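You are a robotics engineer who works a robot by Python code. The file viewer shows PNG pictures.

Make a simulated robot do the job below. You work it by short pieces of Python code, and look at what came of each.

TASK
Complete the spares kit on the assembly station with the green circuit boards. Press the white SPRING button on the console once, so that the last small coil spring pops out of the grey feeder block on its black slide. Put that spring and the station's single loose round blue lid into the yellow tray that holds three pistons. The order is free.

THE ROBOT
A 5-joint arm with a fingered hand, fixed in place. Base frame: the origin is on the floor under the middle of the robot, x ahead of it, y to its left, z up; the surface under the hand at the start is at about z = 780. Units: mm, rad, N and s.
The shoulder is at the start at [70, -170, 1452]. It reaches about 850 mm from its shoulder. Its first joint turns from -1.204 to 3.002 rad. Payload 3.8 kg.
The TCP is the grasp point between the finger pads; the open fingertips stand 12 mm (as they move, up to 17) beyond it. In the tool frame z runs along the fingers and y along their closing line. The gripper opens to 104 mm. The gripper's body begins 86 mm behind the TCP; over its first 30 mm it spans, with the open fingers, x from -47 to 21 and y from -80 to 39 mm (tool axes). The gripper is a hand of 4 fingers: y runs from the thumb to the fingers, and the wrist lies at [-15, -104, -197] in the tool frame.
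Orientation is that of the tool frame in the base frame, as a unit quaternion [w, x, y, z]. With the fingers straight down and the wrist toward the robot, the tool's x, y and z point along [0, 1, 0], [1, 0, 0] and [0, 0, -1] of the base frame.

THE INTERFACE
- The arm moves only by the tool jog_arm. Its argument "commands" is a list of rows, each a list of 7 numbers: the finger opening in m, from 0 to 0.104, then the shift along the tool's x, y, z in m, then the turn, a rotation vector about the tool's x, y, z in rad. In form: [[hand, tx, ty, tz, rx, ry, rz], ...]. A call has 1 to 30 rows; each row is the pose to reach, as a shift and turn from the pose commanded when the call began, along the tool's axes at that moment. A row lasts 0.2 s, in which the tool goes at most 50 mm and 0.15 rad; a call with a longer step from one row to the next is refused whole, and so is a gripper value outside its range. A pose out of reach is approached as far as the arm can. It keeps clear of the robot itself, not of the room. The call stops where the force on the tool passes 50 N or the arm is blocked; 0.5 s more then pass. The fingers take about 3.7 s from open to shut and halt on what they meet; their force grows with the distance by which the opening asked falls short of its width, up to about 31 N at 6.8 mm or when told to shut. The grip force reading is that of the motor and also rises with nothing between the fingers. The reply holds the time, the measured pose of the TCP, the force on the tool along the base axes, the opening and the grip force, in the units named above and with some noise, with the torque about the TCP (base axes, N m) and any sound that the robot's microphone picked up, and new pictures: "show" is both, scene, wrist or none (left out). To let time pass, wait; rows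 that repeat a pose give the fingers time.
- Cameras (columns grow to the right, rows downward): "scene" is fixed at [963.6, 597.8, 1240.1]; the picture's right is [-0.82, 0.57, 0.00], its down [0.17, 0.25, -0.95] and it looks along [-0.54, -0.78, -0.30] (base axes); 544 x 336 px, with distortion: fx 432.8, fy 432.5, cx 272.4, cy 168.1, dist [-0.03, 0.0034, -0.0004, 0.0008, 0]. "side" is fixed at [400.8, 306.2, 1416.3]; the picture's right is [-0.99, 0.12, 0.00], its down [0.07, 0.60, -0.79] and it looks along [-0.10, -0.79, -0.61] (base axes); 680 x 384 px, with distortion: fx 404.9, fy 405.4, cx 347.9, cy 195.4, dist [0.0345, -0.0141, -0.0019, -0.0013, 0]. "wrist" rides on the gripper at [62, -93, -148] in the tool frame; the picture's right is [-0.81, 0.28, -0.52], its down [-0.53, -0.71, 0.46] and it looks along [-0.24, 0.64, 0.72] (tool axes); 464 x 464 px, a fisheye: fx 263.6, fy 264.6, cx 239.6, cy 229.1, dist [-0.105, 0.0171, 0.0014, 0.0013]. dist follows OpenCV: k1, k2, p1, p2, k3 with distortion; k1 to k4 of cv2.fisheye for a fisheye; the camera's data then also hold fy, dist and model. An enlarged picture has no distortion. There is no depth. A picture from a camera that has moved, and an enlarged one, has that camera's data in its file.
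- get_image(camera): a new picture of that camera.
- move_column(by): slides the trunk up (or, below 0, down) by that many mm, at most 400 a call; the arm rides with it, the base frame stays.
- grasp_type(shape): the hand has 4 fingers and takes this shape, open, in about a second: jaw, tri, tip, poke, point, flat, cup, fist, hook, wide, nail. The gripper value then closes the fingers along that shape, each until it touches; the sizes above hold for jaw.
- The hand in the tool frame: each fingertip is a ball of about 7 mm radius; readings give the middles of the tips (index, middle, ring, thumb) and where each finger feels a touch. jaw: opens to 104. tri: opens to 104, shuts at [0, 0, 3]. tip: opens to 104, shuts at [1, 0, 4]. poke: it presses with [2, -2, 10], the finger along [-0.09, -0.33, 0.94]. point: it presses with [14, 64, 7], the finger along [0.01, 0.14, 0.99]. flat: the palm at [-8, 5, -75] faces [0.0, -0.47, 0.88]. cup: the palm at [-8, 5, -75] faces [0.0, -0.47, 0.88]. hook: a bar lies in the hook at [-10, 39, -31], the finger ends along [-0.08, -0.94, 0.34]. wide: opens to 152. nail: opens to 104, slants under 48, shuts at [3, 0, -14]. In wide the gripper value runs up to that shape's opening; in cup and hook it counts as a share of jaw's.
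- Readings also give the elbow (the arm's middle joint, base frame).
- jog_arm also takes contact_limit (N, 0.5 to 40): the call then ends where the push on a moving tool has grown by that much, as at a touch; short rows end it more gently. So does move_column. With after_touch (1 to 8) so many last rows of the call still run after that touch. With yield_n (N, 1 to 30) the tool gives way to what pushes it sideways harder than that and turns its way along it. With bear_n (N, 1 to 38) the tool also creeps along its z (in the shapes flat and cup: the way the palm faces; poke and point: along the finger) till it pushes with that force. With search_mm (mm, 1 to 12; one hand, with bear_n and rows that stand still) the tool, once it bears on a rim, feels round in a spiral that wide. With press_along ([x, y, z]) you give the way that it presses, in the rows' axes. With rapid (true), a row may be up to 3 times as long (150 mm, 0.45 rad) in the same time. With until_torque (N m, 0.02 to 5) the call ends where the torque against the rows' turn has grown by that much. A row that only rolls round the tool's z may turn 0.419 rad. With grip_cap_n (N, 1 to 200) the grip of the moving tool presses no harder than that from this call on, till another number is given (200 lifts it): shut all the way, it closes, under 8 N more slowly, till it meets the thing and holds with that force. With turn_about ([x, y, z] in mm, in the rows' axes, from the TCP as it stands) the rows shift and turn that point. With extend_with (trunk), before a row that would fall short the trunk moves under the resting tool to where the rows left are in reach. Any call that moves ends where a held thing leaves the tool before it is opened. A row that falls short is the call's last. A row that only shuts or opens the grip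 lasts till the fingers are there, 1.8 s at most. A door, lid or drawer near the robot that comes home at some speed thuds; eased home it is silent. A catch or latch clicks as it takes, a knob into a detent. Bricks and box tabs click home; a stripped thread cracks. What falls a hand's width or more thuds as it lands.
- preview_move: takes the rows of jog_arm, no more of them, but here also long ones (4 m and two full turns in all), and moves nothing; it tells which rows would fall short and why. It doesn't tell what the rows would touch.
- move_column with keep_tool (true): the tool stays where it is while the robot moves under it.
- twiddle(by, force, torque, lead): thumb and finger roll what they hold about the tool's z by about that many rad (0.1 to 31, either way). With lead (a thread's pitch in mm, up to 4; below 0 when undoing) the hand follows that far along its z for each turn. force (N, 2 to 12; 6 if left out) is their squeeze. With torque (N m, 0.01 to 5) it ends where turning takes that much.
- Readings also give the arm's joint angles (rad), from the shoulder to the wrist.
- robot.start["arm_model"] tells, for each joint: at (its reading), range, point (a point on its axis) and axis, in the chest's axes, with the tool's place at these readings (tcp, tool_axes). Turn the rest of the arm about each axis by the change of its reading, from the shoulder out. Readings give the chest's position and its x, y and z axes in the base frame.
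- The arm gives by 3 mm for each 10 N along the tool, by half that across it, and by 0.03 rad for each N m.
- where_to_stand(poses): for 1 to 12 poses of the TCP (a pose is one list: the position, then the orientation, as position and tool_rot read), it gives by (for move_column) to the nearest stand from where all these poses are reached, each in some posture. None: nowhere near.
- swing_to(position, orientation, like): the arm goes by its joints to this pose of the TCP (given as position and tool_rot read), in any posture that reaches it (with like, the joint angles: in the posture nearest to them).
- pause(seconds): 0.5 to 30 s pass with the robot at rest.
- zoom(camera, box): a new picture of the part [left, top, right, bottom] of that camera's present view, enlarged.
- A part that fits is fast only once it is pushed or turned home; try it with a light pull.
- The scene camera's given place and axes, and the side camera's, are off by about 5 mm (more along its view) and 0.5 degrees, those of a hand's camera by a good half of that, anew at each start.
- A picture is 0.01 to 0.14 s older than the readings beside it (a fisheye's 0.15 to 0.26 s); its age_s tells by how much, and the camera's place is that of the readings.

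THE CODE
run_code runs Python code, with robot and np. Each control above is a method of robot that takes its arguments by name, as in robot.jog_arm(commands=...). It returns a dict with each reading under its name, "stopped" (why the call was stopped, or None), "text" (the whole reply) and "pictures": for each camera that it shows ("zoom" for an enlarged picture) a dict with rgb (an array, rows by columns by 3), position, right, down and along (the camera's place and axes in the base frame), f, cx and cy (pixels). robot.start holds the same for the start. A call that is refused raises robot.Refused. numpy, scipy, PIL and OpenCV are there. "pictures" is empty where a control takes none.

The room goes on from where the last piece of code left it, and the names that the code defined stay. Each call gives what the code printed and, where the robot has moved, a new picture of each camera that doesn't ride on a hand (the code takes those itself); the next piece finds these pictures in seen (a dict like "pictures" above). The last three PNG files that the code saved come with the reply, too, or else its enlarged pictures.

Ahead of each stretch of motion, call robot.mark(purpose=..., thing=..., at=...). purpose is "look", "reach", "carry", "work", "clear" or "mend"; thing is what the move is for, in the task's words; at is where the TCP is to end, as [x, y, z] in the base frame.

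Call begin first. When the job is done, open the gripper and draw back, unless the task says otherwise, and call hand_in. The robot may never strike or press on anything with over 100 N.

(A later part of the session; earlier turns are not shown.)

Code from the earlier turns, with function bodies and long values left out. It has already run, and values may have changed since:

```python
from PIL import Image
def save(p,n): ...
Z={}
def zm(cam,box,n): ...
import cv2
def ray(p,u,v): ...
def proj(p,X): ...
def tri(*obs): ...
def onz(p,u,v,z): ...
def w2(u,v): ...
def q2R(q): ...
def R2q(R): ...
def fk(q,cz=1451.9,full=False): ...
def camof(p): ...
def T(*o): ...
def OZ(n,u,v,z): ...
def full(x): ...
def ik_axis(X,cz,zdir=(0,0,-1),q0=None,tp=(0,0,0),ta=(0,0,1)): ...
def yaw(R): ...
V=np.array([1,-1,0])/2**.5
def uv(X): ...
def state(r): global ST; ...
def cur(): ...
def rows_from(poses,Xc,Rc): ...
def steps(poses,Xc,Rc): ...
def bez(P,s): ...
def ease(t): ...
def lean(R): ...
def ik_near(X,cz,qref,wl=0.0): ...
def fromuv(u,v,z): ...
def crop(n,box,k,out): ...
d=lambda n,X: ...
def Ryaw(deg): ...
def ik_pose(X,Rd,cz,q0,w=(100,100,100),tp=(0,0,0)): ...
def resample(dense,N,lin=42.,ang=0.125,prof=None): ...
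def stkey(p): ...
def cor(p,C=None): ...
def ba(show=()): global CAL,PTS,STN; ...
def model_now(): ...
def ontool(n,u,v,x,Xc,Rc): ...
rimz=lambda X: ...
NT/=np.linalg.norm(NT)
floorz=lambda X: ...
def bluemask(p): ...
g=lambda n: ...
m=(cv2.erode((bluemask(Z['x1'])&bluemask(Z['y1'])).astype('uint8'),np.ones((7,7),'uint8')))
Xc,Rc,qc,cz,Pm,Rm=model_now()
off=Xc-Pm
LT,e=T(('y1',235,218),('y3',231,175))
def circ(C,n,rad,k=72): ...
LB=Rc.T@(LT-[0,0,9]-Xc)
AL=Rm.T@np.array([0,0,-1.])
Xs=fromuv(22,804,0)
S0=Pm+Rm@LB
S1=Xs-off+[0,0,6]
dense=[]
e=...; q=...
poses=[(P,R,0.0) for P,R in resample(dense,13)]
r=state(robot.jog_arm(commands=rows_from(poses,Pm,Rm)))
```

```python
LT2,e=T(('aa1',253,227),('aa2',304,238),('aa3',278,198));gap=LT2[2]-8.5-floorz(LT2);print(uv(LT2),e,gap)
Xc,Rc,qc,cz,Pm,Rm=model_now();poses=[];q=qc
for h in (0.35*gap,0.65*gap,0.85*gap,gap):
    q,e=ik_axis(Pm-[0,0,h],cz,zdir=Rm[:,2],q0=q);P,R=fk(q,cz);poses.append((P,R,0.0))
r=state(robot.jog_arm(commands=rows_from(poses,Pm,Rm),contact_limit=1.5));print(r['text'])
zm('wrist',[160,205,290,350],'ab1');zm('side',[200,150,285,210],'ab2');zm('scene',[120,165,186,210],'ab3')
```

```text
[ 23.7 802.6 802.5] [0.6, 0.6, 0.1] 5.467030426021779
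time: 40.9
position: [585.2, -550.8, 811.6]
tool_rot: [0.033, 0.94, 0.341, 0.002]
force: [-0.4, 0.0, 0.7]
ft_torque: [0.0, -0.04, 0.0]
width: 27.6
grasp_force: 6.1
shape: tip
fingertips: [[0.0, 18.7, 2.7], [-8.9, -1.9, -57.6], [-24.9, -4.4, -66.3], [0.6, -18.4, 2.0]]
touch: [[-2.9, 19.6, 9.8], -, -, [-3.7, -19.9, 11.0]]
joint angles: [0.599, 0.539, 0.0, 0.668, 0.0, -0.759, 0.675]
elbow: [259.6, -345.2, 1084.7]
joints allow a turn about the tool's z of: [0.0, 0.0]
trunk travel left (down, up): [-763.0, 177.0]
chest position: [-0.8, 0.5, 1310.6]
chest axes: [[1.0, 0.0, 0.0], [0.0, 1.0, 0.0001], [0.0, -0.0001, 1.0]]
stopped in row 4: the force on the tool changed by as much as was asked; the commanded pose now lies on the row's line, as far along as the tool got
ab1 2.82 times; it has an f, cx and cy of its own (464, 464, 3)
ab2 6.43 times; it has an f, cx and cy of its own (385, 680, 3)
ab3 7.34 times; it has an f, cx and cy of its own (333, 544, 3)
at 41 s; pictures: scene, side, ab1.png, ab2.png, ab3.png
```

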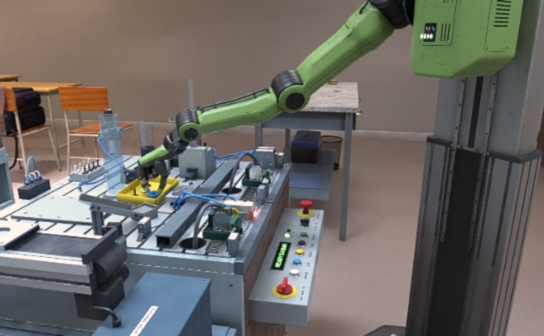

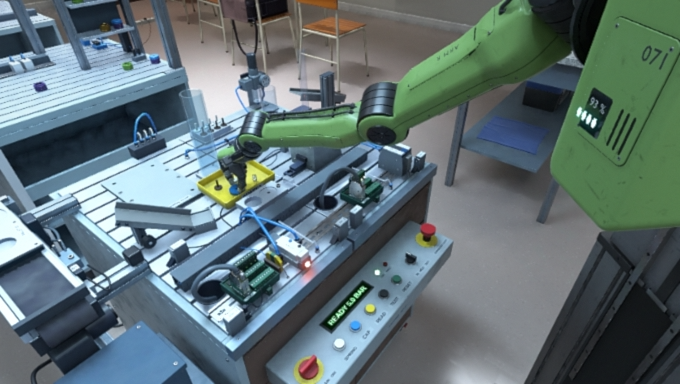

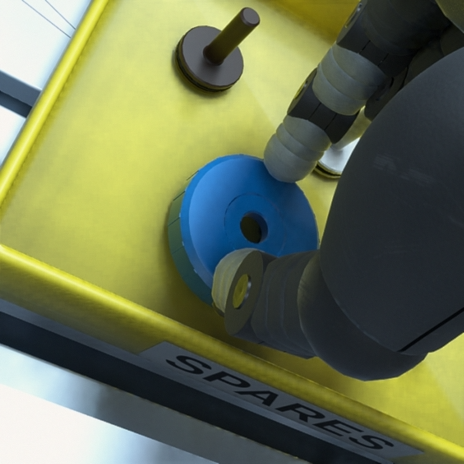

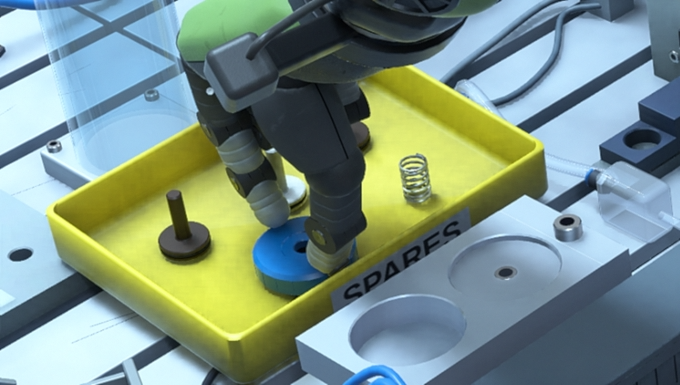

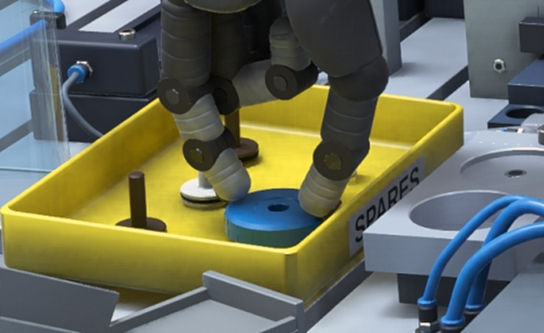

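```python
Xc,Rc,qc,cz,Pm,Rm=model_now();off=Xc-Pm
S1=fromuv(20,720,960)-off;dense=[];q=qc
for s in np.linspace(0,1,41):
    X=bez([Pm,Pm+[0,0,60],Pm+[0,0,120],S1],s)
    q,e=ik_axis(X,cz,zdir=Rm[:,2]+0.15*s*V,q0=q);dense.append(fk(q,cz))
print(q,e)
ps=resample(dense,12);gs=np.interp(range(12),[0,2,11],[.033,.033,.085])
poses=[(P,R,g_) for (P,R),g_ in zip(ps,gs)]
print(steps(poses,Pm,Rm));pv=robot.preview_move(commands=rows_from(poses,Pm,Rm))['text'];print(pv);assert 'every row' in pv
robot.mark(purpose='clear',thing='round blue lid',at=[float(a) for a in S1+off])
r=state(robot.jog_arm(commands=[[0.033,0,0,0,0,0,0]]));print(r['text'])
if r['grasp_force']<1:
    r=state(robot.jog_arm(commands=rows_from(poses,Pm,Rm)));print(r['text'])
zm('side',[180,100,360,220],'ac1');zm('side',[280,230,450,384],'ac2');zm('scene',[112,165,186,212],'ac3')
```

```text
[ 0.20638387  0.71043166  0.          1.71026516  0.         -1.42445223
  1.02807551] 2.3999998991761586e-05
(np.float64(21.11123470588414), 0.024240713521481397)
every row is in reach
fingertips at the last pose, as now bent (base frame): [[534.0, -510.0, 961.0], [507.0, -488.0, 1016.0], [492.0, -494.0, 1024.0], [514.0, -479.0, 954.0]]
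time: 41.8
position: [585.3, -551.0, 811.3]
tool_rot: [0.033, 0.94, 0.341, 0.002]
force: [0.2, -0.2, 0.0]
mean force: [-0.05, -0.2, 0.42]
ft_torque: [-0.01, 0.04, -0.02]
width: 31.9
grasp_force: 0.0
shape: tip
fingertips: [[-0.3, 23.9, 4.0], [-8.9, -3.0, -49.1], [-25.3, -7.2, -55.8], [-0.2, -24.3, 3.5]]
touch: [-, -, -, [-1.7, -32.5, 0.8]]
joint angles: [0.6, 0.539, 0.0, 0.667, 0.0, -0.759, 0.675]
elbow: [258.0, -344.0, 1086.9]
joints allow a turn about the tool's z of: [0.0, 0.0]
trunk travel left (down, up): [-763.0, 177.0]
chest position: [-0.6, 0.3, 1310.6]
chest axes: [[1.0, 0.0, -0.0001], [0.0, 1.0, 0.0003], [0.0001, -0.0003, 1.0]]
time: 44.6
position: [522.5, -495.3, 960.6]
tool_rot: [0.097, 0.953, 0.284, 0.036]
force: [-0.3, 0.8, -0.8]
ft_torque: [-0.01, -0.03, 0.0]
width: 86.1
grasp_force: 0.1
shape: tip
fingertips: [[-0.5, 48.8, 3.5], [-8.2, -3.0, -46.2], [-24.7, -6.6, -54.9], [0.3, -49.9, 2.9]]
joint angles: [0.211, 0.709, 0.0, 1.707, 0.0, -1.428, 1.021]
elbow: [152.0, -390.9, 1068.2]
joints allow a turn about the tool's z of: [0.0, 0.0]
trunk travel left (down, up): [-763.0, 177.0]
chest position: [-0.9, 0.4, 1310.6]
chest axes: [[1.0, 0.0, 0.0001], [0.0, 1.0, 0.0003], [-0.0001, -0.0003, 1.0]]
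ac1 3.22 times; it has an f, cx and cy of its own (385, 680, 3)
ac2 2.51 times; it has an f, cx and cy of its own (385, 680, 3)
ac3 7.04 times; it has an f, cx and cy of its own (333, 544, 3)
at 45 s; pictures: scene, side, ac1.png, ac2.png, ac3.png
```

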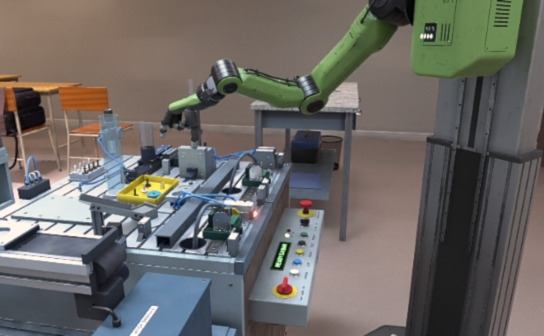

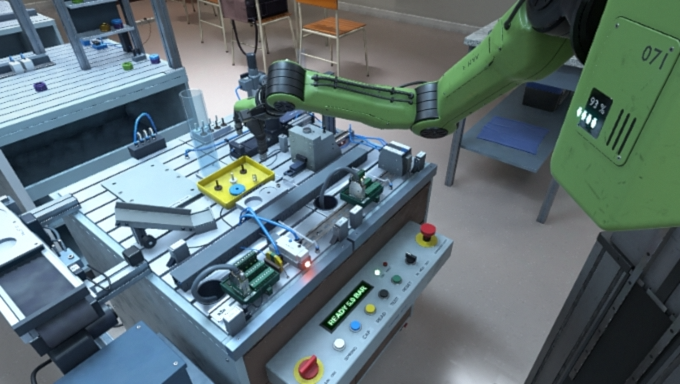

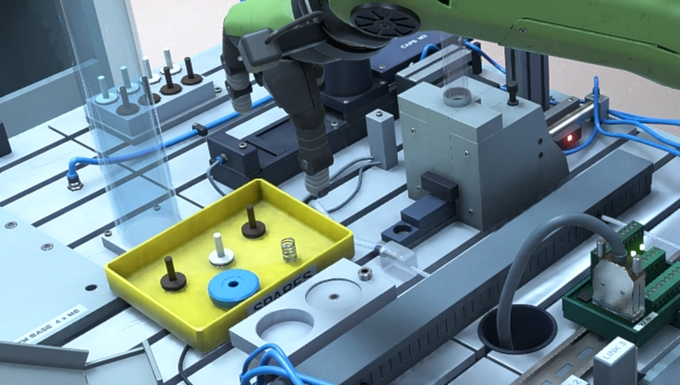

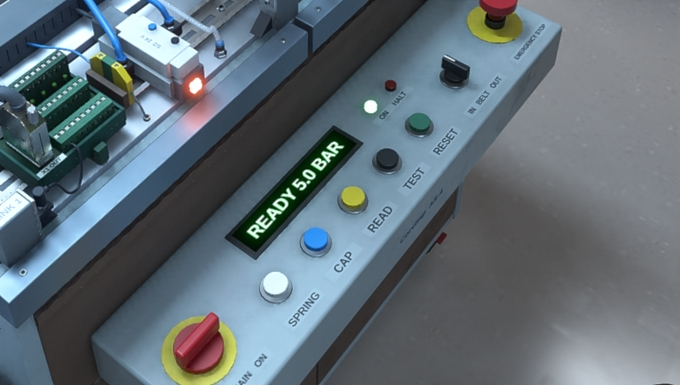

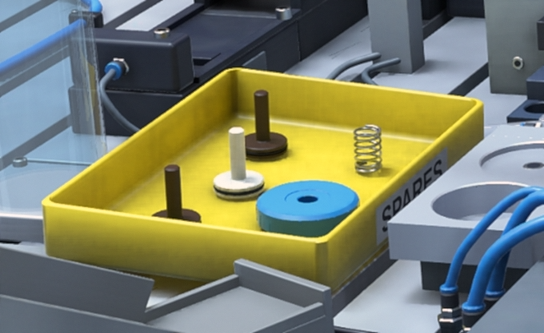

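Request:
hand_in()

```text
Handed in.
```

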